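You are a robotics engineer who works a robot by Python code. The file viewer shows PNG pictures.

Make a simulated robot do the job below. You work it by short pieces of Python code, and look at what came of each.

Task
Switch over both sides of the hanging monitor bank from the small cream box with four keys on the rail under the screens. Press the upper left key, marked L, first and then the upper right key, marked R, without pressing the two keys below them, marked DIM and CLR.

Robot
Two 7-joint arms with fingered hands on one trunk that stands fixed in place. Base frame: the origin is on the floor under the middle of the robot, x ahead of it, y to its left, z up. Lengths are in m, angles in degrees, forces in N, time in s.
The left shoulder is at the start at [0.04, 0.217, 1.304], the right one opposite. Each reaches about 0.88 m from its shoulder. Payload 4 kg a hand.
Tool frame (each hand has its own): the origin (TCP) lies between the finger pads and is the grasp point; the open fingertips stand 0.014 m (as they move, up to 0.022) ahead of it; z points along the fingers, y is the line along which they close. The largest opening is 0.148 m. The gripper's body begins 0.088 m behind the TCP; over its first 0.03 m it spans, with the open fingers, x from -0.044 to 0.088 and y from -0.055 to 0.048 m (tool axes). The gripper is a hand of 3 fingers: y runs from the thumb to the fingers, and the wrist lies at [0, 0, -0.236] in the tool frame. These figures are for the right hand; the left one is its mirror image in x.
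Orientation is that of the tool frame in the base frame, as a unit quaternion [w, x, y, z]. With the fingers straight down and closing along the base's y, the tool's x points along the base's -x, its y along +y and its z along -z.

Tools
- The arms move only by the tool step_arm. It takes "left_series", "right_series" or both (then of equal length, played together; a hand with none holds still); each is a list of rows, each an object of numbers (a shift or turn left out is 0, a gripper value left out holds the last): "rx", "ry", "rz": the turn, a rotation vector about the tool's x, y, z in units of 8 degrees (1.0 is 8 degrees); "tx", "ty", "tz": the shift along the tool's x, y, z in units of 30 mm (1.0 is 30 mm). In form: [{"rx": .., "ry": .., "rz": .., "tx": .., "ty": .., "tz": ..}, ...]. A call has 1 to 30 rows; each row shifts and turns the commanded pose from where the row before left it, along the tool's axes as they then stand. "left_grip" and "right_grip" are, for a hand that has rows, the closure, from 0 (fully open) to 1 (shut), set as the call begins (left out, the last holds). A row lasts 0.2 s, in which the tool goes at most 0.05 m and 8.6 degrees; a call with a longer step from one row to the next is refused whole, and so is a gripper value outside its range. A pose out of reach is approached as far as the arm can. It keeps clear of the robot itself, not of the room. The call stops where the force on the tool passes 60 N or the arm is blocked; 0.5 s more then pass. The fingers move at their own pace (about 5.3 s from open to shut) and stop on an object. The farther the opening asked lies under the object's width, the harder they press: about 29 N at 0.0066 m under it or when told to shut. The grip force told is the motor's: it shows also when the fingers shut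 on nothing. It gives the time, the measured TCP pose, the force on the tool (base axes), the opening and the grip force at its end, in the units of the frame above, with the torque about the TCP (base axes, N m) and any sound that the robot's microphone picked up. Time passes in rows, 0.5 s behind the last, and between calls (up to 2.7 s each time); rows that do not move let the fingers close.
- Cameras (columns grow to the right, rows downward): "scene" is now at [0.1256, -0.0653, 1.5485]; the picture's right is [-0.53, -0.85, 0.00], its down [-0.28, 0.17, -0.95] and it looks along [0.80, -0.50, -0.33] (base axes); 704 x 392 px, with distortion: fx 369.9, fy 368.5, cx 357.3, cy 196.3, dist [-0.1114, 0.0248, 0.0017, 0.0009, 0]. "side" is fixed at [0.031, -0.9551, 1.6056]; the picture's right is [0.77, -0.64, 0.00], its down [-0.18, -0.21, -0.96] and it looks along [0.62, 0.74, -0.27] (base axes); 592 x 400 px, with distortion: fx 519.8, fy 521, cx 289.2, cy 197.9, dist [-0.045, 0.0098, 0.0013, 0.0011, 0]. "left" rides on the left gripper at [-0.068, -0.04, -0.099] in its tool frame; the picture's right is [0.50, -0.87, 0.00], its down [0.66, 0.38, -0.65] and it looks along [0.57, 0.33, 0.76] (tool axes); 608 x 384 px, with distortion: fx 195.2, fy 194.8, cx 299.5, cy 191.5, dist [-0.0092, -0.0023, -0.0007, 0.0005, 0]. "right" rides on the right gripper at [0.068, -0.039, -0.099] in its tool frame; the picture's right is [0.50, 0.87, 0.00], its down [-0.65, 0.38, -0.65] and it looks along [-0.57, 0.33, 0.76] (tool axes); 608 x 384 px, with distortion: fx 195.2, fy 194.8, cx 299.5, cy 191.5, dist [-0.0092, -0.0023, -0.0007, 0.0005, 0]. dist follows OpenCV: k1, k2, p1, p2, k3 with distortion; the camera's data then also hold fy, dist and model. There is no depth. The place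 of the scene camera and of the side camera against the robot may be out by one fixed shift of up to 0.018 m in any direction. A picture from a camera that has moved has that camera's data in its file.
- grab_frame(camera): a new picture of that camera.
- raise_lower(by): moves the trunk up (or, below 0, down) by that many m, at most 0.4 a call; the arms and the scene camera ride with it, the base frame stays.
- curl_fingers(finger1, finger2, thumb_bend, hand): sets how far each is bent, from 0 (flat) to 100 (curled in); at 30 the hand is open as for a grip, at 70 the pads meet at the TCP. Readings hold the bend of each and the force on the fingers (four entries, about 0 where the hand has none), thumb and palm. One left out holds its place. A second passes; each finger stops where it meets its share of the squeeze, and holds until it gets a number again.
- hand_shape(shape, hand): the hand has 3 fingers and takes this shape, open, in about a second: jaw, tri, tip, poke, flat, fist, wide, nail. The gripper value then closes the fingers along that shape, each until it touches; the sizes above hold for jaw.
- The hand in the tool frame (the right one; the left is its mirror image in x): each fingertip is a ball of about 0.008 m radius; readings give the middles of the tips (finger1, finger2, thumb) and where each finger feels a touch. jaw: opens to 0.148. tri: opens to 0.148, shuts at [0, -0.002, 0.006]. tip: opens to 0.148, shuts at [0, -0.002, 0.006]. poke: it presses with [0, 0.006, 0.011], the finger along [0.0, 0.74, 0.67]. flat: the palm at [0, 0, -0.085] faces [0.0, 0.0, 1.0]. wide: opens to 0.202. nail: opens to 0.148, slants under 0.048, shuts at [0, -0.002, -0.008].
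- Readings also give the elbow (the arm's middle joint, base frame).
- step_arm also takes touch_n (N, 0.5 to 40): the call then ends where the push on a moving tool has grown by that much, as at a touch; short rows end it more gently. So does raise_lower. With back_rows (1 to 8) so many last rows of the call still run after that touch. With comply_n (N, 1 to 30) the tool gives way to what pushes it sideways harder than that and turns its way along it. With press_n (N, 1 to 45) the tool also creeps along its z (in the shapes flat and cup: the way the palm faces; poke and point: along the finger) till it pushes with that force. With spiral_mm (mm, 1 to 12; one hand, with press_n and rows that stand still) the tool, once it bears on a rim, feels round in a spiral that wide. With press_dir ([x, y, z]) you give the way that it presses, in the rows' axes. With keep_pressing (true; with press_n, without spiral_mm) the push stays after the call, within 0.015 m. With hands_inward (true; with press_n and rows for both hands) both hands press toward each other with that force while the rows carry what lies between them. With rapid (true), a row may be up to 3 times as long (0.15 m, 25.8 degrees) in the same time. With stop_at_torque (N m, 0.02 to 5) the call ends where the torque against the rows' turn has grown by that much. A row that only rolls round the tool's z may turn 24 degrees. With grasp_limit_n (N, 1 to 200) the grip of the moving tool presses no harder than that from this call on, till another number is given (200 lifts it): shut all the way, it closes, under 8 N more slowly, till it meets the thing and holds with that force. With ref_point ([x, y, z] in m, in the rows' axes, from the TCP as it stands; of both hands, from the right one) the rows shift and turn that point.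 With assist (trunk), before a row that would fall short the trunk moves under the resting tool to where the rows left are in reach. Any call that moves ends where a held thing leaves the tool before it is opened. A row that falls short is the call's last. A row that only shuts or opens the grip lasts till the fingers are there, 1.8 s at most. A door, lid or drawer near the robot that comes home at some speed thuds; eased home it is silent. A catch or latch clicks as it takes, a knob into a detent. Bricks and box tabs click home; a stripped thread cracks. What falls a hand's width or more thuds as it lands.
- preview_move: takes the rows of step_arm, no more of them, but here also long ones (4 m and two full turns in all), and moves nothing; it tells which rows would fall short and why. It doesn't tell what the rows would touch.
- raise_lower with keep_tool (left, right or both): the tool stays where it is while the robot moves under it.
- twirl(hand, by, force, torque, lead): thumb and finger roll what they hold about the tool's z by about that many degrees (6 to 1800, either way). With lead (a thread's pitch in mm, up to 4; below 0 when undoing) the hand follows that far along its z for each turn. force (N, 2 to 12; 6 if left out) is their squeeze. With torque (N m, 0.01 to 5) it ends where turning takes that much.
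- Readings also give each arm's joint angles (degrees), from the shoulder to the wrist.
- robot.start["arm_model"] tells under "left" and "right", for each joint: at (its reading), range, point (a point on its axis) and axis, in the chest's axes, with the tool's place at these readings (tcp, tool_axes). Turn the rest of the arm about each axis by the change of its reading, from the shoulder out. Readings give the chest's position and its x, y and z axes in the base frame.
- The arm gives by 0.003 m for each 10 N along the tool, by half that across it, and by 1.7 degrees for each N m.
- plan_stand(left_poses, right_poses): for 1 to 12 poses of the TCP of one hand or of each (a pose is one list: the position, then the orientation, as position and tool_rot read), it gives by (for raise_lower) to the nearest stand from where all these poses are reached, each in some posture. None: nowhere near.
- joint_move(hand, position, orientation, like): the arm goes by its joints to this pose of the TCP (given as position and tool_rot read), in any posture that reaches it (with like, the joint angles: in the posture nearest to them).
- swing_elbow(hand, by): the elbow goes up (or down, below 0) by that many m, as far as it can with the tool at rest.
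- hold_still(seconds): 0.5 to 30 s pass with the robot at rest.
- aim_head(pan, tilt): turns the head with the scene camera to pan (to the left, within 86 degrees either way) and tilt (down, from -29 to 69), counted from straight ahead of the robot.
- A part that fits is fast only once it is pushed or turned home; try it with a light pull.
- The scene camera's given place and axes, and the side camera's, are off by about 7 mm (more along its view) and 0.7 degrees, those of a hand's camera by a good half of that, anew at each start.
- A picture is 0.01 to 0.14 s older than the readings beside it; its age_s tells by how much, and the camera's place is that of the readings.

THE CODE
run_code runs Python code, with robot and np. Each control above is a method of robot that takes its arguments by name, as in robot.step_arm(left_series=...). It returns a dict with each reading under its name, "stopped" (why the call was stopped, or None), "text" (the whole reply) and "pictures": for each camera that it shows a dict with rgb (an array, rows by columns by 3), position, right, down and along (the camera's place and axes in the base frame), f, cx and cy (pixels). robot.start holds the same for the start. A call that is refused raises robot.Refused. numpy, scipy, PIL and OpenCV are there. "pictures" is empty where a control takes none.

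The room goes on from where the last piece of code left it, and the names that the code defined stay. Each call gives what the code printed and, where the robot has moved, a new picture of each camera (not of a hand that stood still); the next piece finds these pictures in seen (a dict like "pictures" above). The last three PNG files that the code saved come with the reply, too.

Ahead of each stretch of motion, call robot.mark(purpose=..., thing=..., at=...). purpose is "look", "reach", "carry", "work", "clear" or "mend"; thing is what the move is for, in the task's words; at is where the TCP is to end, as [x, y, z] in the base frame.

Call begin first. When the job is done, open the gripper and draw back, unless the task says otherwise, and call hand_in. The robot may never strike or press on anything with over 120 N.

Request:
begin()

```text
The code runs in /workdir/runs/start0.
clock: 0.0
left_position: [0.3785, -0.0581, 1.4232]
left_tool_rot: [-0.001, -0.001, 1.0, 0.0]
left_contact_force: [-0.4, -0.1, 0.5]
left_torque: [-0.01, 0.0, 0.03]
left_opening: 0.1481
left_finger_force: 0.0
left_shape: jaw
left_bend: [30.0, 30.0, 30.0]
left_finger forces: [0.0, 0.0, 0.1, 0.0, 0.0, 0.0]
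left_fingertips: [[-0.0711, 0.0409, 0.0055], [0.0707, 0.041, 0.0058], [0.0005, -0.0817, 0.0053]]
left_joint angles: [137.6, 1.5, -91.1, 71.5, -91.5, 130.6, -61.9]
left_elbow: [0.2863, 0.1972, 1.5726]
right_position: [0.3777, -0.4113, 1.4226]
right_tool_rot: [0.001, 0.002, 1.0, 0.002]
right_contact_force: [0.2, -0.8, 0.2]
right_torque: [-0.03, -0.02, -0.01]
right_opening: 0.1481
right_finger_force: 0.0
right_shape: jaw
right_bend: [30.0, 30.0, 30.0]
right_finger forces: [0.0, 0.1, 0.0, 0.1, 0.1, 0.0]
right_fingertips: [[0.0709, 0.0407, 0.0055], [-0.0716, 0.0414, 0.0063], [0.0001, -0.082, 0.0071]]
right_joint angles: [-11.3, 134.7, 32.0, 83.0, -97.1, 135.3, 56.8]
right_elbow: [0.1178, -0.4667, 1.5606]
trunk travel left (down, up): [-0.473, 0.032]
chest position: [0.0038, -0.0026, 1.3025]
chest axes: [[1.0, -0.0002, -0.0035], [0.0002, 1.0, 0.0019], [0.0035, -0.0019, 1.0]]
head pan, tilt: [-31.8, 18.8]
at 0 s; pictures: scene, right, left, side
```

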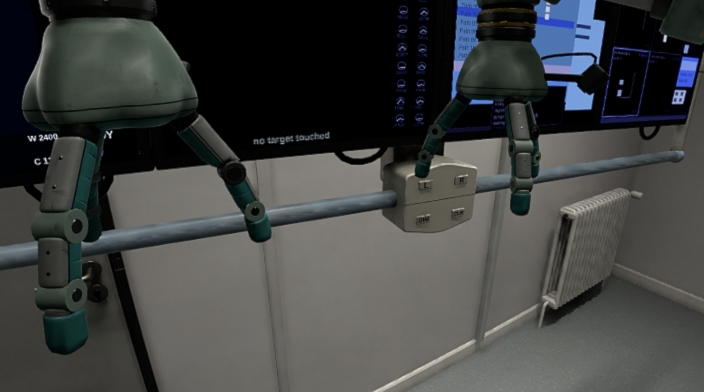

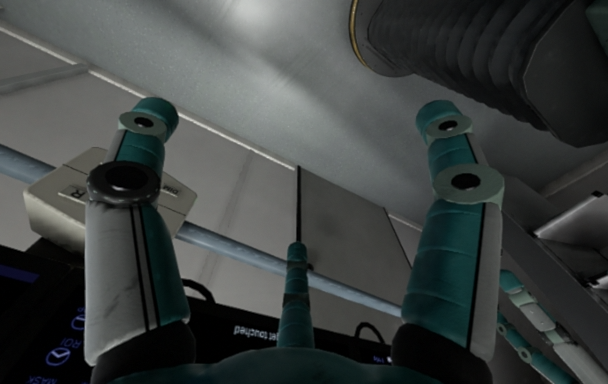

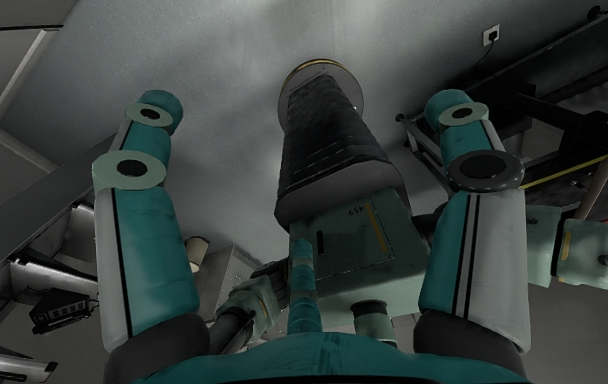

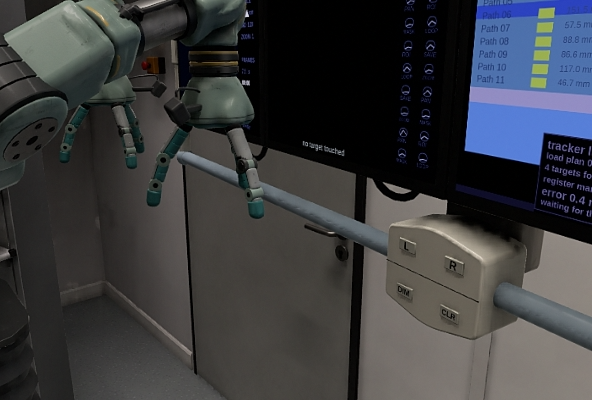

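```python
import cv2, numpy as np
from PIL import Image
S=robot.start
print(S.keys())
P=S['pictures']
for k,p in P.items():
    print(k,{a:b for a,b in p.items() if a!='rgb'})
print(S['arm_model'])
def crop(p,x0,y0,x1,y1,s,name):
    im=cv2.resize(p['rgb'][y0:y1,x0:x1],None,fx=s,fy=s,interpolation=cv2.INTER_CUBIC)
    Image.fromarray(im).save(name)
crop(P['scene'],370,140,500,250,8,'a.png')
crop(P['side'],375,200,535,350,6,'b.png')
crop(P['right'],10,130,210,270,5,'c.png')
```

```text
dict_keys(['stopped', 'text', 'clock', 'left_position', 'left_tool_rot', 'left_contact_force', 'left_torque', 'left_opening', 'left_finger_force', 'left_shape', 'left_bend', 'left_finger forces', 'left_fingertips', 'left_joint angles', 'left_elbow', 'right_position', 'right_tool_rot', 'right_contact_force', 'right_torque', 'right_opening', 'right_finger_force', 'right_shape', 'right_bend', 'right_finger forces', 'right_fingertips', 'right_joint angles', 'right_elbow', 'trunk travel left (down, up)', 'chest position', 'chest axes', 'head pan, tilt', 'pictures', 'arm_model'])
scene {'position': array([ 0.1256, -0.0653,  1.5485]), 'right': array([-5.278e-01, -8.494e-01,  2.000e-04]), 'down': array([-0.2772,  0.172 , -0.9453]), 'along': array([ 0.8029, -0.499 , -0.3262]), 'f': 369.9, 'cx': 357.3, 'cy': 196.3, 'fy': 368.5, 'dist': array([-0.1114,  0.0248,  0.0017,  0.0009,  0.    ]), 'model': 'radial', 'age_s': 0.03}
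right {'position': array([ 0.3082, -0.4503,  1.5212]), 'right': array([-0.4967,  0.8679,  0.0026]), 'down': array([0.6565, 0.3739, 0.6552]), 'along': array([ 0.5677,  0.3271, -0.7555]), 'f': 195.2, 'cx': 299.5, 'cy': 191.5, 'fy': 194.8, 'dist': array([-0.0092, -0.0023, -0.0007,  0.0005,  0.    ]), 'model': 'radial', 'age_s': 0.039}
left {'position': array([ 0.4497, -0.0978,  1.522 ]), 'right': array([-4.995e-01, -8.663e-01,  6.000e-04]), 'down': array([-0.6546,  0.3779,  0.6547]), 'along': array([-0.5674,  0.3266, -0.7559]), 'f': 195.2, 'cx': 299.5, 'cy': 191.5, 'fy': 194.8, 'dist': array([-0.0092, -0.0023, -0.0007,  0.0005,  0.    ]), 'model': 'radial', 'age_s': 0.049}
side {'position': array([ 0.031 , -0.9551,  1.6056]), 'right': array([ 0.7669, -0.6417,  0.    ]), 'down': array([-0.1753, -0.2096, -0.9619]), 'along': array([ 0.6173,  0.7378, -0.2732]), 'f': 519.8, 'cx': 289.2, 'cy': 197.9, 'fy': 521.0, 'dist': array([-0.045 ,  0.0098,  0.0013,  0.0011,  0.    ]), 'model': 'radial', 'age_s': 0.034}
{'left': {'at': [137.56, 1.47, -91.06, 71.52, -91.5, 130.6, -61.91], 'range': [[-66.0, 170.0], [-23.0, 147.0], [-147.0, 147.0], [2.0, 144.0], [-164.0, 164.0], [-164.0, 164.0], [-172.0, 172.0]], 'point': [[0.0355, 0.1489, 0.0007], [0.0355, 0.2191, 0.0005], [0.1091, 0.222, 0.0816], [0.2818, 0.1989, 0.2711], [0.3222, 0.1257, 0.3137], [0.368, -0.0517, 0.3595], [0.3683, -0.0519, 0.3045]], 'axis': [[0.0, -1.0, 0.0019], [-0.7404, 0.0013, 0.6722], [-0.672, -0.0271, -0.7401], [0.7399, 0.0173, -0.6725], [-0.2424, 0.9394, -0.2426], [0.4052, 0.7659, 0.4992], [-0.0049, 0.0039, 1.0]], 'slides': [False, False, False, False, False, False, False], 'tcp': [0.3692, -0.0526, 0.1238], 'tool_axes': [[-1.0, -0.0002, -0.0049], [-0.0002, 1.0, -0.0039], [0.0049, -0.0039, -1.0]]}, 'right': {'at': [-11.29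, 134.74, 32.05, 82.96, -97.05, 135.29, 56.8], 'range': [[-66.0, 170.0], [-23.0, 147.0], [-147.0, 147.0], [2.0, 144.0], [-164.0, 164.0], [-164.0, 164.0], [-172.0, 172.0]], 'point': [[0.0355, -0.1439, 0.0012], [0.0355, -0.214, 0.0014], [0.0503, -0.2917, 0.0772], [0.1121, -0.4617, 0.2603], [0.1941, -0.459, 0.3059], [0.3667, -0.4053, 0.3606], [0.3671, -0.4054, 0.3056]], 'axis': [[0.0, -1.0, 0.0019], [-0.9813, 0.0004, 0.1923], [0.1354, -0.709, 0.6921], [-0.4049, 0.598, 0.6917], [0.9141, 0.2842, 0.2894], [0.48, 0.7226, -0.4974], [0.0076, -0.0012, -1.0]], 'slides': [False, False, False, False, False, False, False], 'tcp': [0.3685, -0.4056, 0.1249], 'tool_axes': [[-1.0, 0.0028, -0.0076], [0.0029, 1.0, -0.0012], [0.0076, -0.0012, -1.0]]}}
at 0 s; pictures: a.png, b.png, c.png
```

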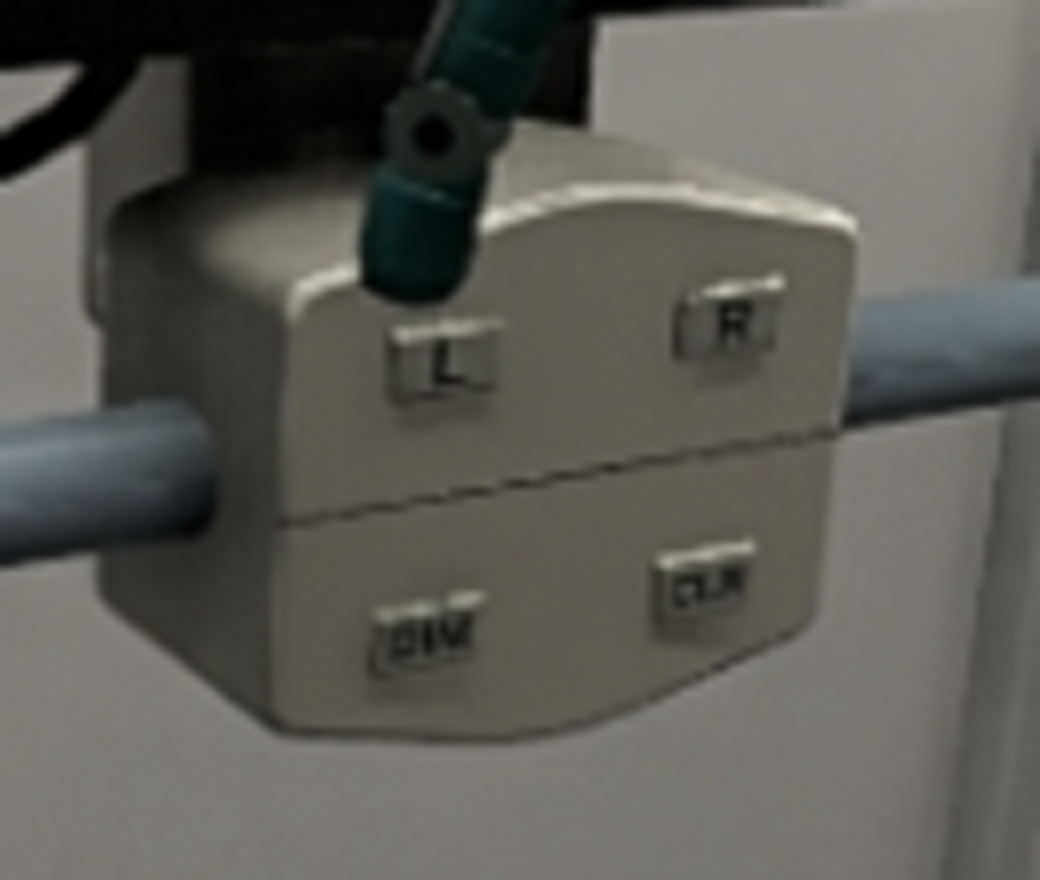

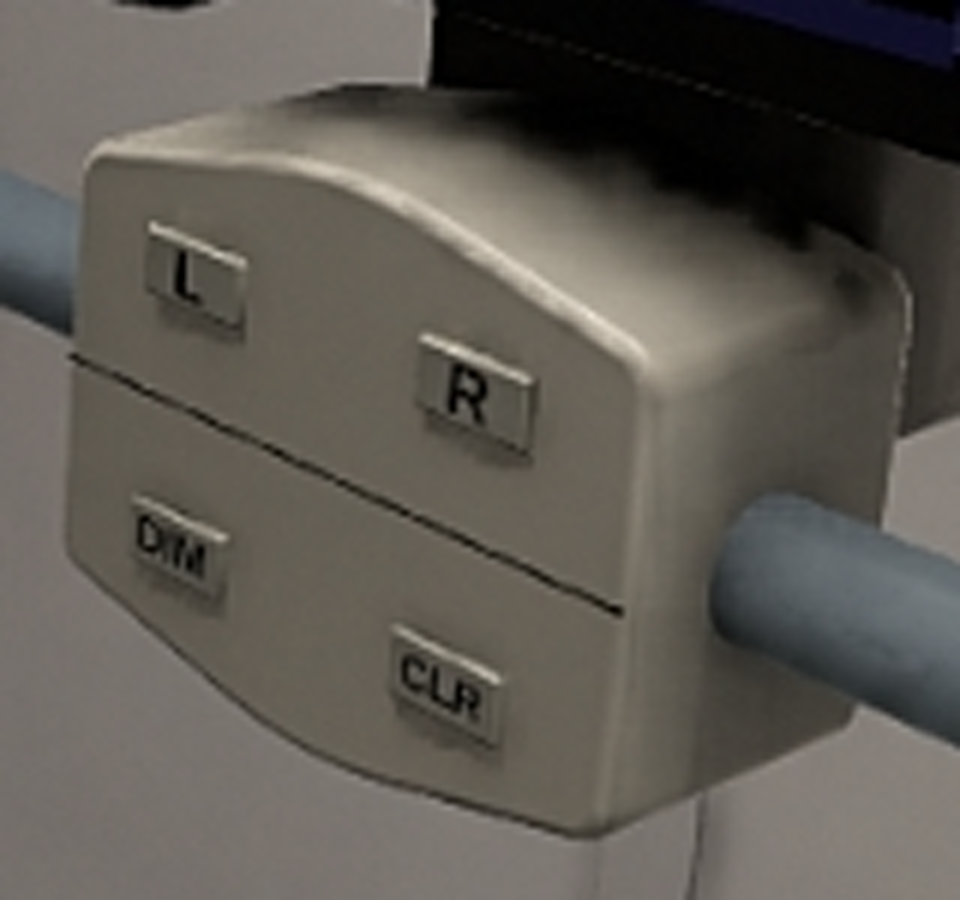

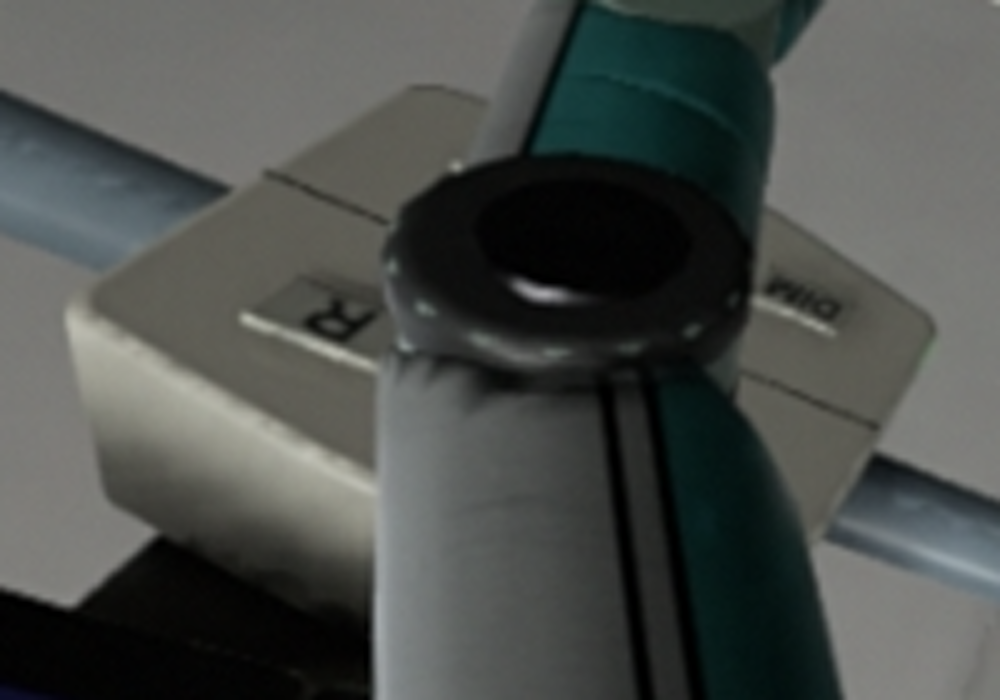

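```python
from scipy.spatial.transform import Rotation as Rot
def Rq(q): return Rot.from_quat([q[1],q[2],q[3],q[0]]).as_matrix()
def qR(R):
    q=Rot.from_matrix(R).as_quat(); return [float(q[3]),float(q[0]),float(q[1]),float(q[2])]
def KD(p): return np.array([[p['f'],0,p['cx']],[0,p.get('fy',p['f']),p['cy']],[0,0,1.]]),np.array(p.get('dist',np.zeros(5)),float)
def RC(p): return np.array([p['right'],p['down'],p['along']]).T
def ray(p,uv):
    K,D=KD(p); n=cv2.undistortPoints(np.array([[uv]],float),K,D)[0,0]
    d=RC(p)@np.array([n[0],n[1],1]); return np.array(p['position']),d/np.linalg.norm(d)
def proj(p,X):
    K,D=KD(p); Xc=(np.atleast_2d(X)-p['position'])@RC(p)
    return cv2.projectPoints(Xc,np.zeros(3),np.zeros(3),K,D)[0][:,0]
def tri(rs):
    A=np.zeros((3,3));b=np.zeros(3)
    for o,d in rs:
        M=np.eye(3)-np.outer(d,d);A+=M;b+=M@o
    X=np.linalg.solve(A,b)
    return X,[np.linalg.norm(np.cross(X-o,d)) for o,d in rs]
def unc(u,v,x0,y0,s): return (x0+(u+.5)/s-.5,y0+(v+.5)/s-.5)
sc={'L':(449,361),'R':(735,320),'DIM':(433,637),'CLR':(709,585),'sl':(283,524),'sr':(838,433)}
sd={'L':(191,277),'R':(471,395),'DIM':(174,549),'CLR':(443,688),'sl':(72,356),'sr':(622,611)}
rt={'R':(335,322),'DIM':(803,300),'sl':(876,427),'sr':(267,173)}
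sc={k:unc(*v,370,140,8) for k,v in sc.items()}
sd={k:unc(*v,375,200,6) for k,v in sd.items()}
rt={k:unc(*v,10,130,5) for k,v in rt.items()}
for k in sc:
    rs=[ray(P['scene'],sc[k]),ray(P['side'],sd[k])]
    print(k,*[np.round(a,4) for a in tri(rs)])
    if k in rt: print('   3',*[np.round(a,4) for a in tri(rs+[ray(P['right'],rt[k])])])
tips={}
for h in('left','right'):
    tips[h]=np.array(S[h+'_position'])+np.array(S[h+'_fingertips'])@Rq(S[h+'_tool_rot']).T
for c,n in (('scene','a.png'),('side','b.png'),('right','c.png')):
    s=2
    im=cv2.resize(P[c]['rgb'],None,fx=s,fy=s,interpolation=cv2.INTER_CUBIC)
    im=np.clip((im/255.)**0.7*255,0,255).astype(np.uint8)
    for h in tips:
        for X in tips[h]:
            uv=proj(P[c],X)[0]; r=0.008*P[c]['f']/((X-P[c]['position'])@P[c]['along'])
            print(c,h,uv.round(1),round(r,1))
            if r>0: cv2.circle(im,(int((uv[0]+.5)*s),int((uv[1]+.5)*s)),int(r*s),(255,0,0),1)
    Image.fromarray(im).save(n)
```

```text
L [ 0.6165 -0.523   1.3385] [0.0058 0.0058]
R [ 0.606  -0.6078  1.3384] [0.0057 0.0057]
   3 [ 0.6007 -0.6124  1.338 ] [0.0105 0.0035 0.0089]
DIM [ 0.6164 -0.5241  1.2675] [0.0064 0.0064]
   3 [ 0.6126 -0.5292  1.2672] [0.0105 0.0048 0.0085]
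CLR [ 0.6061 -0.6083  1.2673] [0.0061 0.0061]
sl [ 0.6246 -0.4819  1.303 ] [0.006 0.006]
   3 [ 0.6213 -0.4881  1.3019] [0.0107 0.005  0.0097]
sr [ 0.6048 -0.6496  1.3022] [0.0053 0.0053]
   3 [ 0.5987 -0.6535  1.3022] [0.0105 0.0026 0.0091]
scene left [ 92.7 249.3] 10.6
scene left [ 75.7 364.2] 17.9
scene left [266.5 248.9] 10.5
scene right [530.5 219.1] 8.7
scene right [428.5 182.2] 6.5
scene right [538.4 182.9] 6.4
side left [144.1 151.8] 4.2
side left [ 69.8 161.8] 4.5
side left [136.  167.4] 4.8
side right [159.5 206.2] 6.4
side right [251.1 188. ] 5.6
side right [262.8 219.9] 6.9
right left [494.8 310.4] 5.2
right left [617.1 270. ] 7.1
right left [505.  273.8] 7.1
right right [429.7 118.7] 15.0
right right [298.6 248.3] 8.4
right right [167.2 117.6] 14.8
at 0 s; pictures: a.png, b.png, c.png
```

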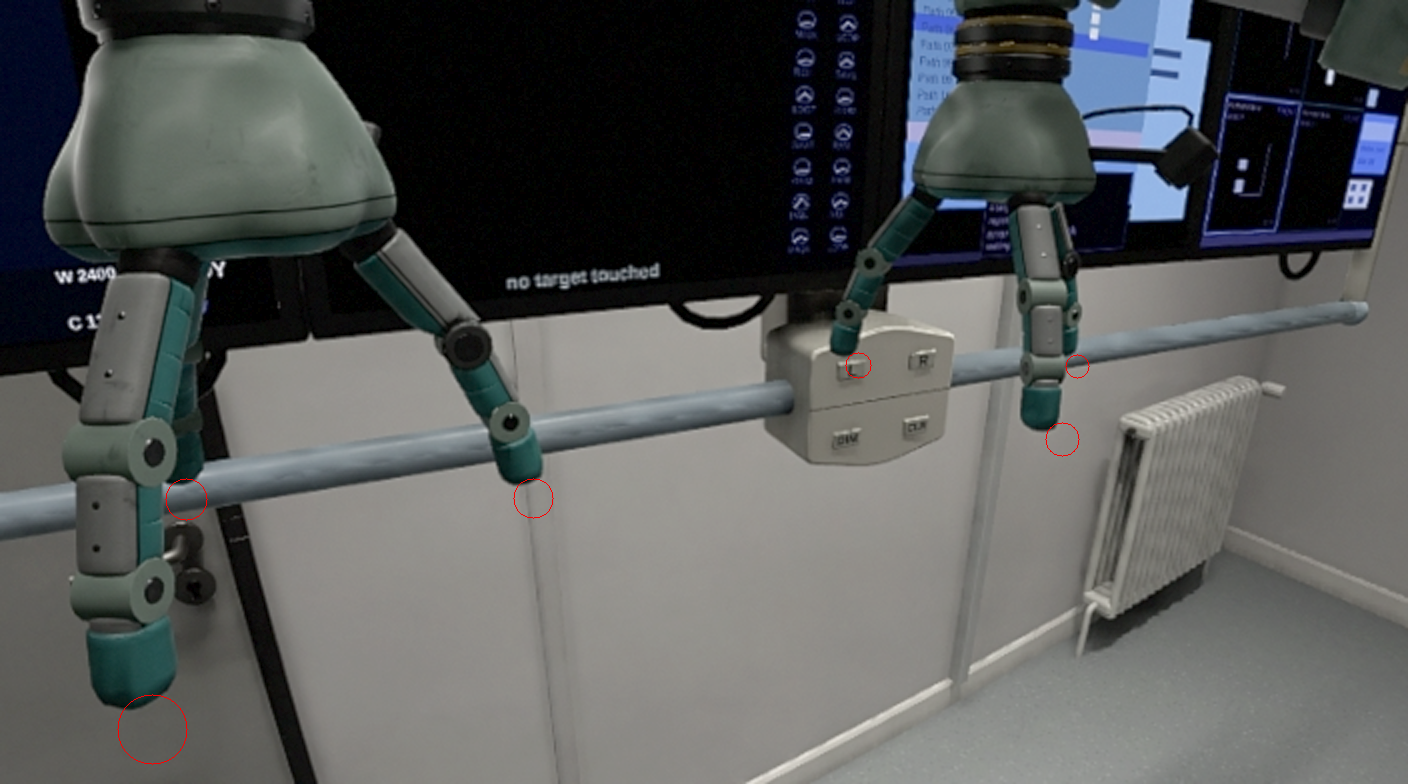

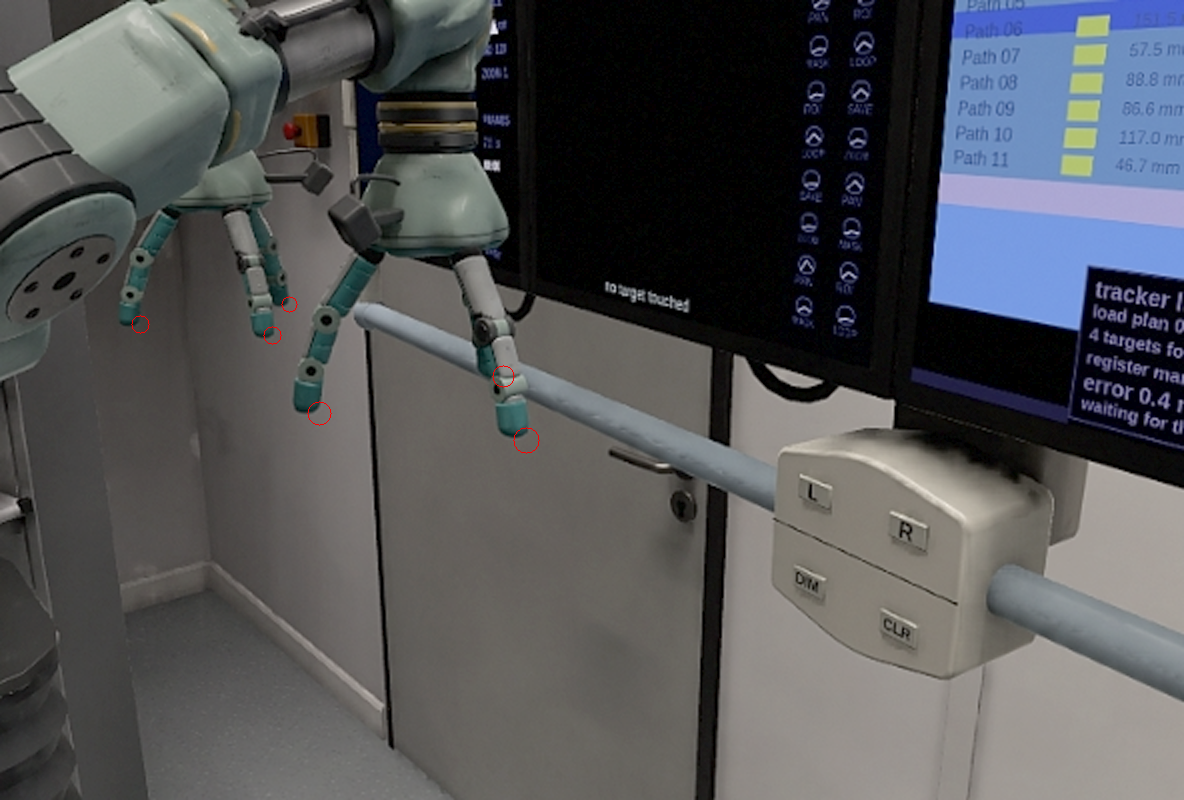

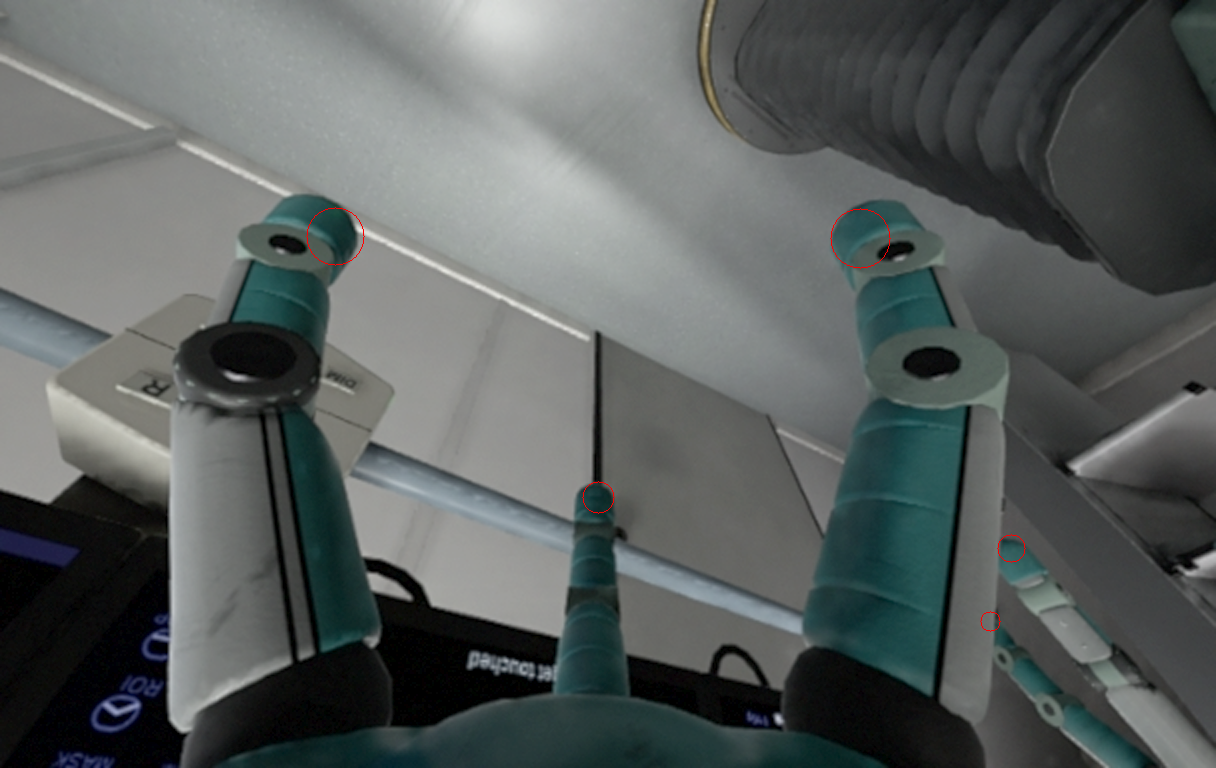

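```python
from scipy.optimize import least_squares
def h2(u,v): return ((u+.5)/2-.5,(v+.5)/2-.5)
known=[('scene',tips['left'][0],h2(181,460)),('scene',tips['left'][1],h2(137,672)),('scene',tips['left'][2],h2(517,463)),
('scene',tips['right'][0],h2(1040,412)),('scene',tips['right'][1],h2(845,341)),
('side',tips['left'][1],h2(129,316)),('side',tips['left'][2],h2(262,326)),('side',tips['right'][0],h2(307,399)),('side',tips['right'][1],h2(488,364)),('side',tips['right'][2],h2(511,421)),
('right',tips['right'][1],h2(596,499)),('right',tips['left'][0],h2(988,621)),('right',tips['left'][2],h2(1011,549))]
def adj(p,d):
    q=dict(p);R=Rot.from_rotvec(d[3:]).as_matrix()
    q['position']=p['position']+d[:3]
    for k in('right','down','along'): q[k]=R@p[k]
    return q
names=list(sc)
def unpack(x):
    sh=x[18:21]
    C={'scene':adj(P['scene'],x[0:6]+np.r_[sh,0,0,0]),'side':adj(P['side'],x[6:12]+np.r_[sh,0,0,0]),'right':adj(P['right'],x[12:18])}
    return C,dict(zip(names,x[21:].reshape(-1,3)))
def res(x):
    C,X=unpack(x);r=[]
    for c,W,uv in known: r+=list((proj(C[c],W)[0]-uv)/1.5)
    for c,D in(('scene',sc),('side',sd),('right',rt)):
        for k,uv in D.items(): r+=list((proj(C[c],X[k])[0]-uv)/0.6)
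    for i,s in((0,1),(6,1),(12,.55)):
        r+=list(x[i:i+3]/(0.006*s))+list(x[i+3:i+6]/np.radians(.5*s))
    r+=list(x[18:21]/0.01)
    return np.array(r)
x0=np.r_[np.zeros(21),np.concatenate([tri([ray(P['scene'],sc[k]),ray(P['side'],sd[k])])[0] for k in names])]
o=least_squares(res,x0,x_scale=0.01)
C,X=unpack(o.x)
print(o.x[:21].round(4),o.cost); print(res(o.x).round(1))
cov=np.linalg.inv(o.jac.T@o.jac);sg=np.sqrt(np.diag(cov))[21:].reshape(-1,3)
for k,s in zip(names,sg): print(k,X[k].round(4),s.round(4))
# rail ends
for c,uv in (('scene',h2(1355,313)),('scene',h2(0,516)),('scene',h2(780,397)),('side',h2(365,314)),('side',h2(1183,662)),('side',h2(770,488))):
    oo,d=ray(C[c],uv); t=(X['sl'][2]-oo[2])/d[2]; print(c,(oo+t*d).round(3))
```

```text
[-0.004   0.0041 -0.0009  0.0009  0.0093  0.0002  0.0016 -0.0062 -0.0017
  0.0022 -0.0032 -0.0095  0.001   0.0012 -0.0016  0.0024  0.0019  0.003
 -0.0067 -0.0058 -0.0073] 8.120361195351283
[-1.2  1.3  0.4 -0.8  0.2 -0.   0.4 -0.1 -0.3  0.6  0.1 -0.1 -0.4 -0.
  0.  -0.3  0.2  0.  -0.1  0.8 -0.4 -0.1  0.4  0.4 -0.2  0.1  0.   0.2
  0.3  0.1 -0.5  0.   0.   0.   0.2 -0.3  0.3 -0.2  0.  -0.1  0.3 -0.4
 -0.  -0.3  0.  -0.   0.2  0.  -0.3  0.7  0.2 -0.2 -0.2 -0.6  0.4 -0.2
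 -0.2  0.7 -0.7  0.7 -0.2  0.1  1.1  0.   0.3 -1.  -0.3  0.3 -0.4 -1.1
  0.3  0.4 -0.5  0.5  0.4  0.6 -0.7 -0.6 -0.7]
L [ 0.6192 -0.5364  1.3248] [0.0027 0.0019 0.0019]
R [ 0.6071 -0.6224  1.3252] [0.0028 0.0022 0.0019]
DIM [ 0.6193 -0.5367  1.2526] [0.0028 0.0019 0.0023]
CLR [ 0.6071 -0.6223  1.2528] [0.003  0.0023 0.0025]
sl [ 0.6281 -0.4948  1.2887] [0.0027 0.0017 0.002 ]
sr [ 0.6049 -0.6643  1.2884] [0.0029 0.0025 0.0022]
scene [ 0.508 -1.591  1.289]
scene [0.762 0.152 1.289]
scene [ 0.674 -0.492  1.289]
side [0.793 0.438 1.289]
side [ 0.638 -0.791  1.289]
side [ 0.678 -0.45   1.289]
at 0 s; pictures: none, as the robot has not moved
```

```python
KL,KR=X['L'].copy(),X['R'].copy()
e=X['sr']-X['sl'];e[2]=0;e/=np.linalg.norm(e); up=np.array([0,0,1.]); n=np.cross(up,e); print(e,n)
PT=np.array([0,0.006,0.011])
def rows_between(poses):
    rows=[]
    for (p0,R0),(p1,R1) in zip(poses[:-1],poses[1:]):
        t=R0.T@(p1-p0)/0.03; r=np.degrees(Rot.from_matrix(R0.T@R1).as_rotvec())/8
        rows.append(dict(tx=float(t[0]),ty=float(t[1]),tz=float(t[2]),rx=float(r[0]),ry=float(r[1]),rz=float(r[2])))
    return rows
def path(p0,R0,p1,R1,N,ease=True):
    rv=Rot.from_matrix(R0.T@R1).as_rotvec()
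    w=np.ones(N)
    if ease and N>=5: w[0]=w[-1]=.4; w[1]=w[-2]=.8
    s=np.r_[0,np.cumsum(w)/w.sum()]
    return [(p0+(p1-p0)*a,R0@Rot.from_rotvec(rv*a).as_matrix()) for a in s]
p0=np.array(S['right_position']);R0=Rq(S['right_tool_rot'])
def align(a,b):
    v=np.cross(a,b);return Rot.from_rotvec(v/np.linalg.norm(v)*np.arccos(a@b)).as_matrix()
for ang in (20,35,48):
    d=np.array([0,np.sin(np.radians(ang)),np.cos(np.radians(ang))])
    Rb=align(R0@d,n)@R0
    for roll in (-30,0,30,60):
        R1=Rot.from_rotvec(n*np.radians(roll)).as_matrix()@Rb
        p1=KL-0.05*n-R1@PT
        r=robot.preview_move(right_series=rows_between(path(p0,R0,p1,R1,16)))
        print(ang,roll,'z',R1[:,2].round(2),'y',R1[:,1].round(2),'turn',round(np.degrees(Rot.from_matrix(R0.T@R1).magnitude())),r['text'][:400])
```

```text
[-0.13547127 -0.99078128  0.        ] [ 0.99078128 -0.13547127  0.        ]
20 -30 z [ 0.89 -0.45  0.1 ] y [ 0.46  0.84 -0.28] turn 96 right hand would fall short: row 12, 13, 14, 15, 16 (row 12: joint 5 at its end (1 is at the shoulder); short by 0.004 m and 2.0 degrees; another posture of the arm reaches the last pose; with assist the robot looks for a place from which the rows are in reach)
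right fingertips at the last pose, as now bent (base frame): [[0.578, -0.517, 1.249], [0.583, -0.475, 1.384], [0.524, -0.6, 1.351]]
20 0 z [ 0.89 -0.46 -0.08] y [0.46 0.86 0.21] turn 92 right hand would fall short: row 14, 15, 16 (row 14: joint 5 at its end (1 is at the shoulder); short by 0.015 m and 6.0 degrees; another posture of the arm reaches the last pose; with assist the robot looks for a place from which the rows are in reach)
right fingertips at the last pose, as now bent (base frame): [[0.583, -0.48, 1.266], [0.578, -0.511, 1.404], [0.524, -0.602, 1.309]]
20 30 z [ 0.9  -0.38 -0.23] y [0.43 0.64 0.64] turn 96 right hand would fall short: row 15, 16 (row 15: joint 1, 5, 7 at its end (1 is at the shoulder); short by 0.005 m and 2.0 degrees; another posture of the arm reaches the last pose; with assist the robot looks for a place from which the rows are in reach)
right fingertips at the last pose, as now bent (base frame): [[0.586, -0.456, 1.299], [0.573, -0.552, 1.403], [0.526, -0.582, 1.272]]
20 60 z [ 0.92 -0.23 -0.33] y [0.38 0.23 0.9 ] turn 106 right hand would fall short: row 14, 15, 16 (row 14: joint 7 at its end (1 is at the shoulder); short by 0.013 m and 6.0 degrees; another posture of the arm reaches the last pose; with assist the robot looks for a place from which the rows are in reach)
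right fingertips at the last pose, as now bent (base frame): [[0.586, -0.452, 1.339], [0.568, -0.586, 1.381], [0.531, -0.547, 1.25]]
35 -30 z [ 0.73 -0.68  0.01] y [ 0.68  0.73 -0.02] turn 98 right hand would fall short: row 13, 14, 15, 16 (row 13: joint 5, 7 at its end (1 is at the shoulder); short by 0.012 m and 5.0 degrees; another posture of the arm reaches the last pose; with assist the robot looks for a place from which the rows are in reach)
right fingertips at the last pose, as now bent (base frame): [[0.589, -0.5, 1.255], [0.589, -0.497, 1.397], [0.506, -0.589, 1.329]]
35 0 z [ 0.74 -0.61 -0.28] y [0.67 0.63 0.39] turn 94 right hand would fall short: row 15, 16 (row 15: joint 5, 7 at its end (1 is at the shoulder); short by 0.014 m and 6.0 degrees; another posture of the arm reaches the last pose; with assist the robot looks for a place from which the rows are in reach)
right fingertips at the last pose, as now bent (base frame): [[0.593, -0.469, 1.28], [0.584, -0.536, 1.405], [0.507, -0.581, 1.294]]
35 30 z [ 0.77 -0.41 -0.49] y [0.63 0.34 0.7 ] turn 98 right hand would fall short: row 16 (row 16: joint 1, 7 at its end (1 is at the shoulder); short by 0.006 m and 2.0 degrees; another posture of the arm reaches the last pose; with assist the robot looks for a place from which the rows are in reach)
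right fingertips at the last pose, as now bent (base frame): [[0.595, -0.454, 1.317], [0.579, -0.574, 1.391], [0.51, -0.556, 1.268]]
35 60 z [ 0.81 -0.12 -0.57] y [ 0.57 -0.06  0.82] turn 108 right hand would fall short: row 15, 16 (row 15: joint 1, 7 at its end (1 is at the shoulder); short by 0.013 m and 6.0 degrees; another posture of the arm reaches the last pose; with assist the robot looks for a place from which the rows are in reach)
right fingertips at the last pose, as now bent (base frame): [[0.594, -0.459, 1.357], [0.575, -0.6, 1.36], [0.514, -0.522, 1.258]]
48 -30 z [ 0.56 -0.81 -0.17] y [0.82 0.55 0.15] turn 99 right hand would fall short: row 14, 15, 16 (row 14: joint 5, 7 at its end (1 is at the shoulder); short by 0.011 m and 5.0 degrees; another posture of the arm reaches the last pose; with assist the robot looks for a place from which the rows are in reach)
right fingertips at the last pose, as now bent (base frame): [[0.597, -0.489, 1.264], [0.593, -0.52, 1.402], [0.494, -0.572, 1.315]]
48 0 z [ 0.59 -0.63 -0.51] y [0.8  0.39 0.46] turn 96 every row is in reach
right fingertips at the last pose, as now bent (base frame): [[0.6, -0.463, 1.293], [0.588, -0.559, 1.398], [0.495, -0.559, 1.29]]
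48 30 z [ 0.63 -0.31 -0.71] y [0.76 0.09 0.64] turn 99 every row is in reach
right fingertips at the last pose, as now bent (base frame): [[0.602, -0.456, 1.332], [0.584, -0.59, 1.374], [0.499, -0.535, 1.274]]
48 60 z [ 0.69  0.07 -0.72] y [ 0.72 -0.25  0.65] turn 109 every row is in reach
right fingertips at the last pose, as now bent (base frame): [[0.6, -0.468, 1.369], [0.581, -0.606, 1.338], [0.503, -0.507, 1.273]]
at 0 s; pictures: scene, side
```

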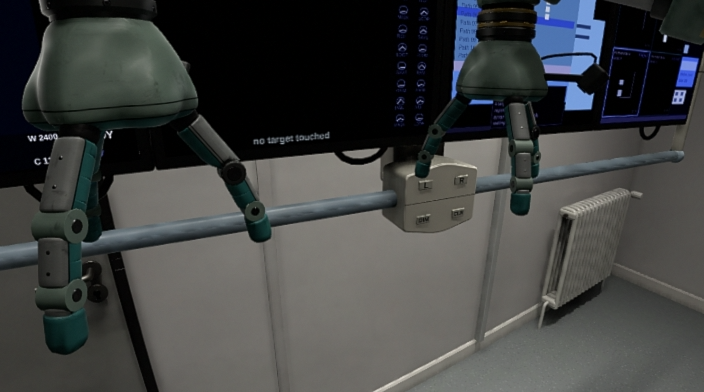

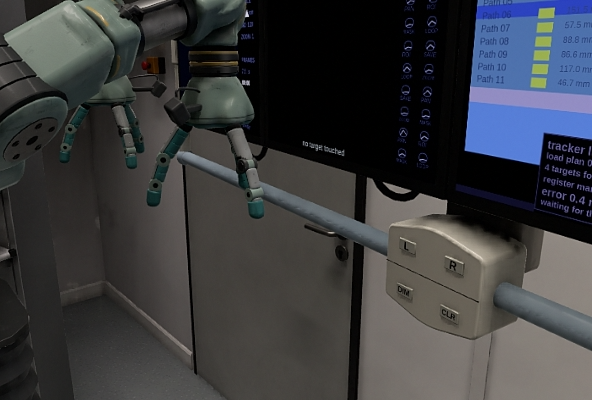

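```python
robot.mark(purpose="reach",thing="upper left key, marked L",at=[float(v) for v in KL-0.05*n])
r=robot.hand_shape(shape="poke",hand="right")
print(r['text'])
```

```text
clock: 1.6
left_position: [0.3782, -0.0578, 1.4231]
left_tool_rot: [-0.002, -0.001, 1.0, 0.001]
left_contact_force: [-0.2, 0.4, 0.1]
left_torque: [0.01, 0.0, 0.0]
left_opening: 0.1481
left_finger_force: 0.0
left_shape: jaw
left_bend: [30.0, 30.0, 30.0]
left_finger forces: [0.1, 0.0, 0.1, 0.0, 0.1, 0.1]
left_fingertips: [[-0.0711, 0.0409, 0.0055], [0.0707, 0.041, 0.0058], [0.0005, -0.0817, 0.0053]]
left_joint angles: [137.6, 1.5, -91.1, 71.6, -91.5, 130.7, -62.0]
left_elbow: [0.2863, 0.1972, 1.5726]
right_position: [0.3782, -0.4111, 1.4228]
right_tool_rot: [0.001, 0.002, 1.0, 0.002]
right_contact_force: [0.5, -0.6, -0.2]
right_torque: [0.02, 0.01, 0.01]
right_opening: 0.0
right_finger_force: 0.0
right_shape: poke
right_bend: [78.0, 78.0, 92.0]
right_finger forces: [0.0, 0.0, 0.1, 0.1, 0.0, 0.0]
right_fingertips: [[0.0152, 0.009, -0.0295], [-0.0147, 0.0078, -0.0293], [0.0, 0.0019, 0.0051]]
right_joint angles: [-11.4, 134.8, 32.0, 82.8, -97.0, 135.3, 56.7]
right_elbow: [0.1188, -0.4635, 1.5608]
trunk travel left (down, up): [-0.473, 0.032]
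chest position: [0.0038, -0.0026, 1.3025]
chest axes: [[1.0, 0.0, -0.0035], [0.0, 1.0, 0.0019], [0.0035, -0.0019, 1.0]]
head pan, tilt: [-31.8, 18.8]
at 2 s; pictures: scene, right, side
```

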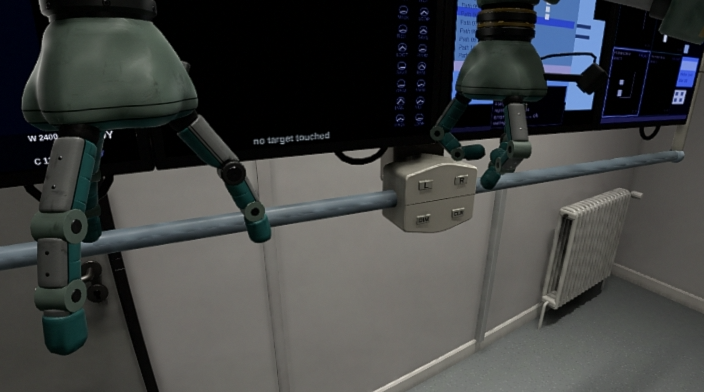

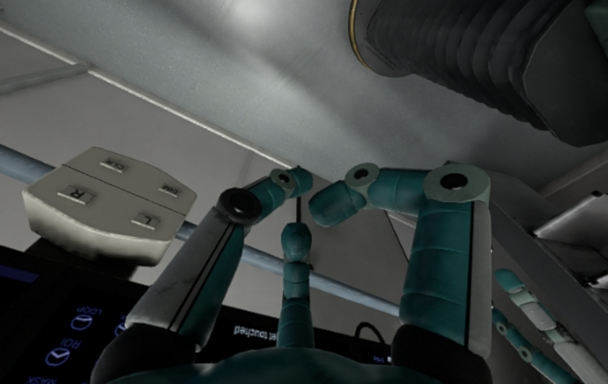

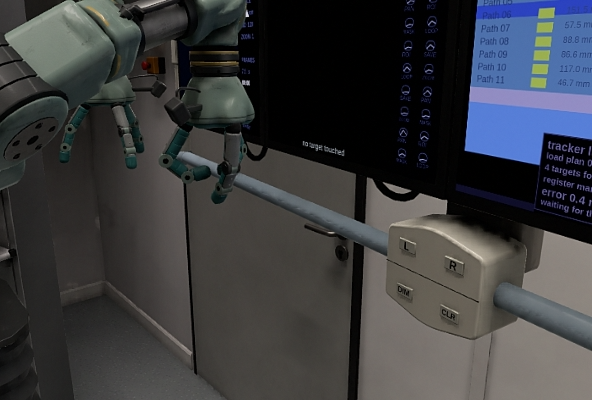

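```python
P1=dict(seen); cur=r
crop(P1['right'],10,130,210,270,5,'c.png')
crop(P1['side'],150,100,270,220,8,'b.png')
crop(P1['scene'],410,90,550,200,8,'a.png')
p0=np.array(cur['right_position']);R0=Rq(cur['right_tool_rot'])
for ang in (5,15,25):
    d=np.array([0,np.sin(np.radians(ang)),np.cos(np.radians(ang))])
    Rb=align(R0@d,n)@R0
    for roll in (-120,-90,-60,-30,0,30,60,90,120):
        R1=Rot.from_rotvec(n*np.radians(roll)).as_matrix()@Rb
        p1=KL-0.05*n-R1@PT
        ps=path(p0,R0,p1,R1,20)+[(p1+0.055*n,R1),(p1+KR-KL+0.02*n,R1),(p1+KR-KL+0.055*n,R1)]
        r=robot.preview_move(right_series=rows_between(ps))
        print(ang,roll,'z',R1[:,2].round(2),'y',R1[:,1].round(2),'turn',round(np.degrees(Rot.from_matrix(R0.T@R1).magnitude())),r['text'].split('\n')[0][:150])
print(r.keys())
```

```text
5 -120 z [ 0.99 -0.09  0.07] y [ 0.01 -0.54 -0.84] turn 139 right hand would fall short: row 15, 16, 17, 18, 19, 20, 21, 22, 23 (row 15: joint 5 at its end (1 is at the shoulder); short by 0.012 m and 7.0 degre
5 -90 z [ 0.99 -0.13  0.09] y [ 0.08 -0.05 -1.  ] turn 120 right hand would fall short: row 16, 17, 18, 19, 20, 21, 22, 23 (row 16: joint 5 at its end (1 is at the shoulder); short by 0.015 m and 8.0 degrees; 
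5 -60 z [ 0.98 -0.18  0.08] y [ 0.15  0.45 -0.88] turn 105 right hand would fall short: row 17, 18, 19, 20, 21 (row 17: joint 5 at its end (1 is at the shoulder); short by 0.013 m and 6.0 degrees; another post
5 -30 z [ 0.98 -0.21  0.05] y [ 0.2   0.82 -0.53] turn 94 right hand would fall short: row 18, 19, 20, 21 (row 18: joint 5 at its end (1 is at the shoulder); short by 0.013 m and 5.0 degrees; another posture 
5 0 z [ 0.98 -0.22  0.  ] y [ 0.22  0.97 -0.04] turn 91 right hand would fall short: row 18, 19, 20, 21 (row 18: joint 5 at its end (1 is at the shoulder); short by 0.006 m and 2.0 degrees; another posture 
5 30 z [ 0.98 -0.21 -0.04] y [0.21 0.86 0.46] turn 94 right hand would fall short: row 21 (row 21: joint 5 at its end (1 is at the shoulder); short by 0.052 m and 1.0 degrees; another posture of the arm r
5 60 z [ 0.98 -0.18 -0.07] y [0.16 0.52 0.84] turn 105 every row is in reach
5 90 z [ 0.99 -0.14 -0.09] y [0.09 0.03 1.  ] turn 120 every row is in reach
5 120 z [ 0.99 -0.09 -0.08] y [ 0.02 -0.47  0.88] turn 139 right hand would fall short: row 21 (row 21: joint 5, 7 at its end (1 is at the shoulder); short by 0.037 m and 1.0 degrees; another posture of the ar
15 -120 z [ 0.97 -0.03  0.24] y [ 0.21 -0.4  -0.89] turn 139 right hand would fall short: row 14, 15, 16, 17, 18, 19, 20, 21, 22, 23 (row 14: joint 5 at its end (1 is at the shoulder); short by 0.014 m and 9.0 d
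15 -90 z [ 0.95 -0.17  0.26] y [ 0.27  0.09 -0.96] turn 121 right hand would fall short: row 14, 15, 16, 17, 18, 19, 20, 21, 22, 23 (row 14: joint 5 at its end (1 is at the shoulder); short by 0.009 m and 5.0 d
15 -60 z [ 0.94 -0.29  0.2 ] y [ 0.34  0.55 -0.76] turn 106 right hand would fall short: row 15, 16, 17, 18, 19, 20, 21, 22, 23 (row 15: joint 5 at its end (1 is at the shoulder); short by 0.011 m and 5.0 degre
15 -30 z [ 0.92 -0.37  0.1 ] y [ 0.38  0.85 -0.37] turn 96 right hand would fall short: row 16, 17, 18, 19, 20, 21, 22, 23 (row 16: joint 5 at its end (1 is at the shoulder); short by 0.011 m and 5.0 degrees; 
15 0 z [ 0.92 -0.38 -0.04] y [0.39 0.91 0.13] turn 92 right hand would fall short: row 17, 18, 19, 20, 21, 22, 23 (row 17: joint 5 at its end (1 is at the shoulder); short by 0.007 m and 3.0 degrees; anot
15 30 z [ 0.93 -0.33 -0.16] y [0.36 0.72 0.59] turn 96 right hand would fall short: row 19, 20, 21, 22, 23 (row 19: joint 5, 7 at its end (1 is at the shoulder); short by 0.007 m and 3.0 degrees; another p
15 60 z [ 0.94 -0.23 -0.24] y [0.31 0.33 0.89] turn 106 right hand would fall short: row 17, 18, 19, 20, 21, 22, 23 (row 17: joint 7 at its end (1 is at the shoulder); short by 0.004 m and 2.0 degrees; anot
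15 90 z [ 0.96 -0.1  -0.26] y [ 0.24 -0.16  0.96] turn 121 every row is in reach
15 120 z [ 0.98  0.03 -0.2 ] y [ 0.18 -0.62  0.76] turn 139 every row is in reach
25 -120 z [ 0.91 -0.04  0.41] y [ 0.39 -0.24 -0.89] turn 140 right hand would fall short: row 13, 14, 15, 16, 17, 18, 19, 20, 21, 22, 23 (row 13: joint 5 at its end (1 is at the shoulder); short by 0.014 m and 8
25 -90 z [ 0.88 -0.25  0.4 ] y [ 0.46  0.22 -0.86] turn 122 right hand would fall short: row 13, 14, 15, 16, 17, 18, 19, 20, 21, 22, 23 (row 13: joint 5 at its end (1 is at the shoulder); short by 0.006 m and 3
25 -60 z [ 0.86 -0.43  0.28] y [ 0.51  0.61 -0.6 ] turn 107 right hand would fall short: row 14, 15, 16, 17, 18, 19, 20, 21, 22, 23 (row 14: joint 5 at its end (1 is at the shoulder); short by 0.007 m and 3.0 d
25 -30 z [ 0.84 -0.53  0.09] y [ 0.54  0.82 -0.19] turn 97 right hand would fall short: row 15, 16, 17, 18, 19, 20, 21, 22, 23 (row 15: joint 5 at its end (1 is at the shoulder); short by 0.003 m and 1.0 degre
25 0 z [ 0.84 -0.52 -0.13] y [0.54 0.8  0.28] turn 93 right hand would fall short: row 18, 19, 20, 21, 22, 23 (row 18: joint 5, 7 at its end (1 is at the shoulder); short by 0.013 m and 6.0 degrees; anoth
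25 30 z [ 0.86 -0.4  -0.31] y [0.5  0.54 0.68] turn 97 right hand would fall short: row 19, 20, 21, 22 (row 19: joint 1, 7 at its end (1 is at the shoulder); short by 0.005 m and 2.0 degrees; another postu
25 60 z [ 0.89 -0.21 -0.41] y [0.44 0.13 0.89] turn 107 right hand would fall short: row 17, 18, 19, 20, 21, 22, 23 (row 17: joint 7 at its end (1 is at the shoulder); short by 0.004 m and 2.0 degrees; anot
25 90 z [ 0.92  0.01 -0.4 ] y [ 0.38 -0.34  0.86] turn 122 every row is in reach
25 120 z [ 0.94  0.19 -0.28] y [ 0.33 -0.73  0.6 ] turn 140 every row is in reach
dict_keys(['stopped', 'text', 'every row is in reach', 'right fingertips at the last pose, as now bent (base frame)', 'pictures'])
at 2 s; pictures: scene, side, c.png, b.png, a.png
```

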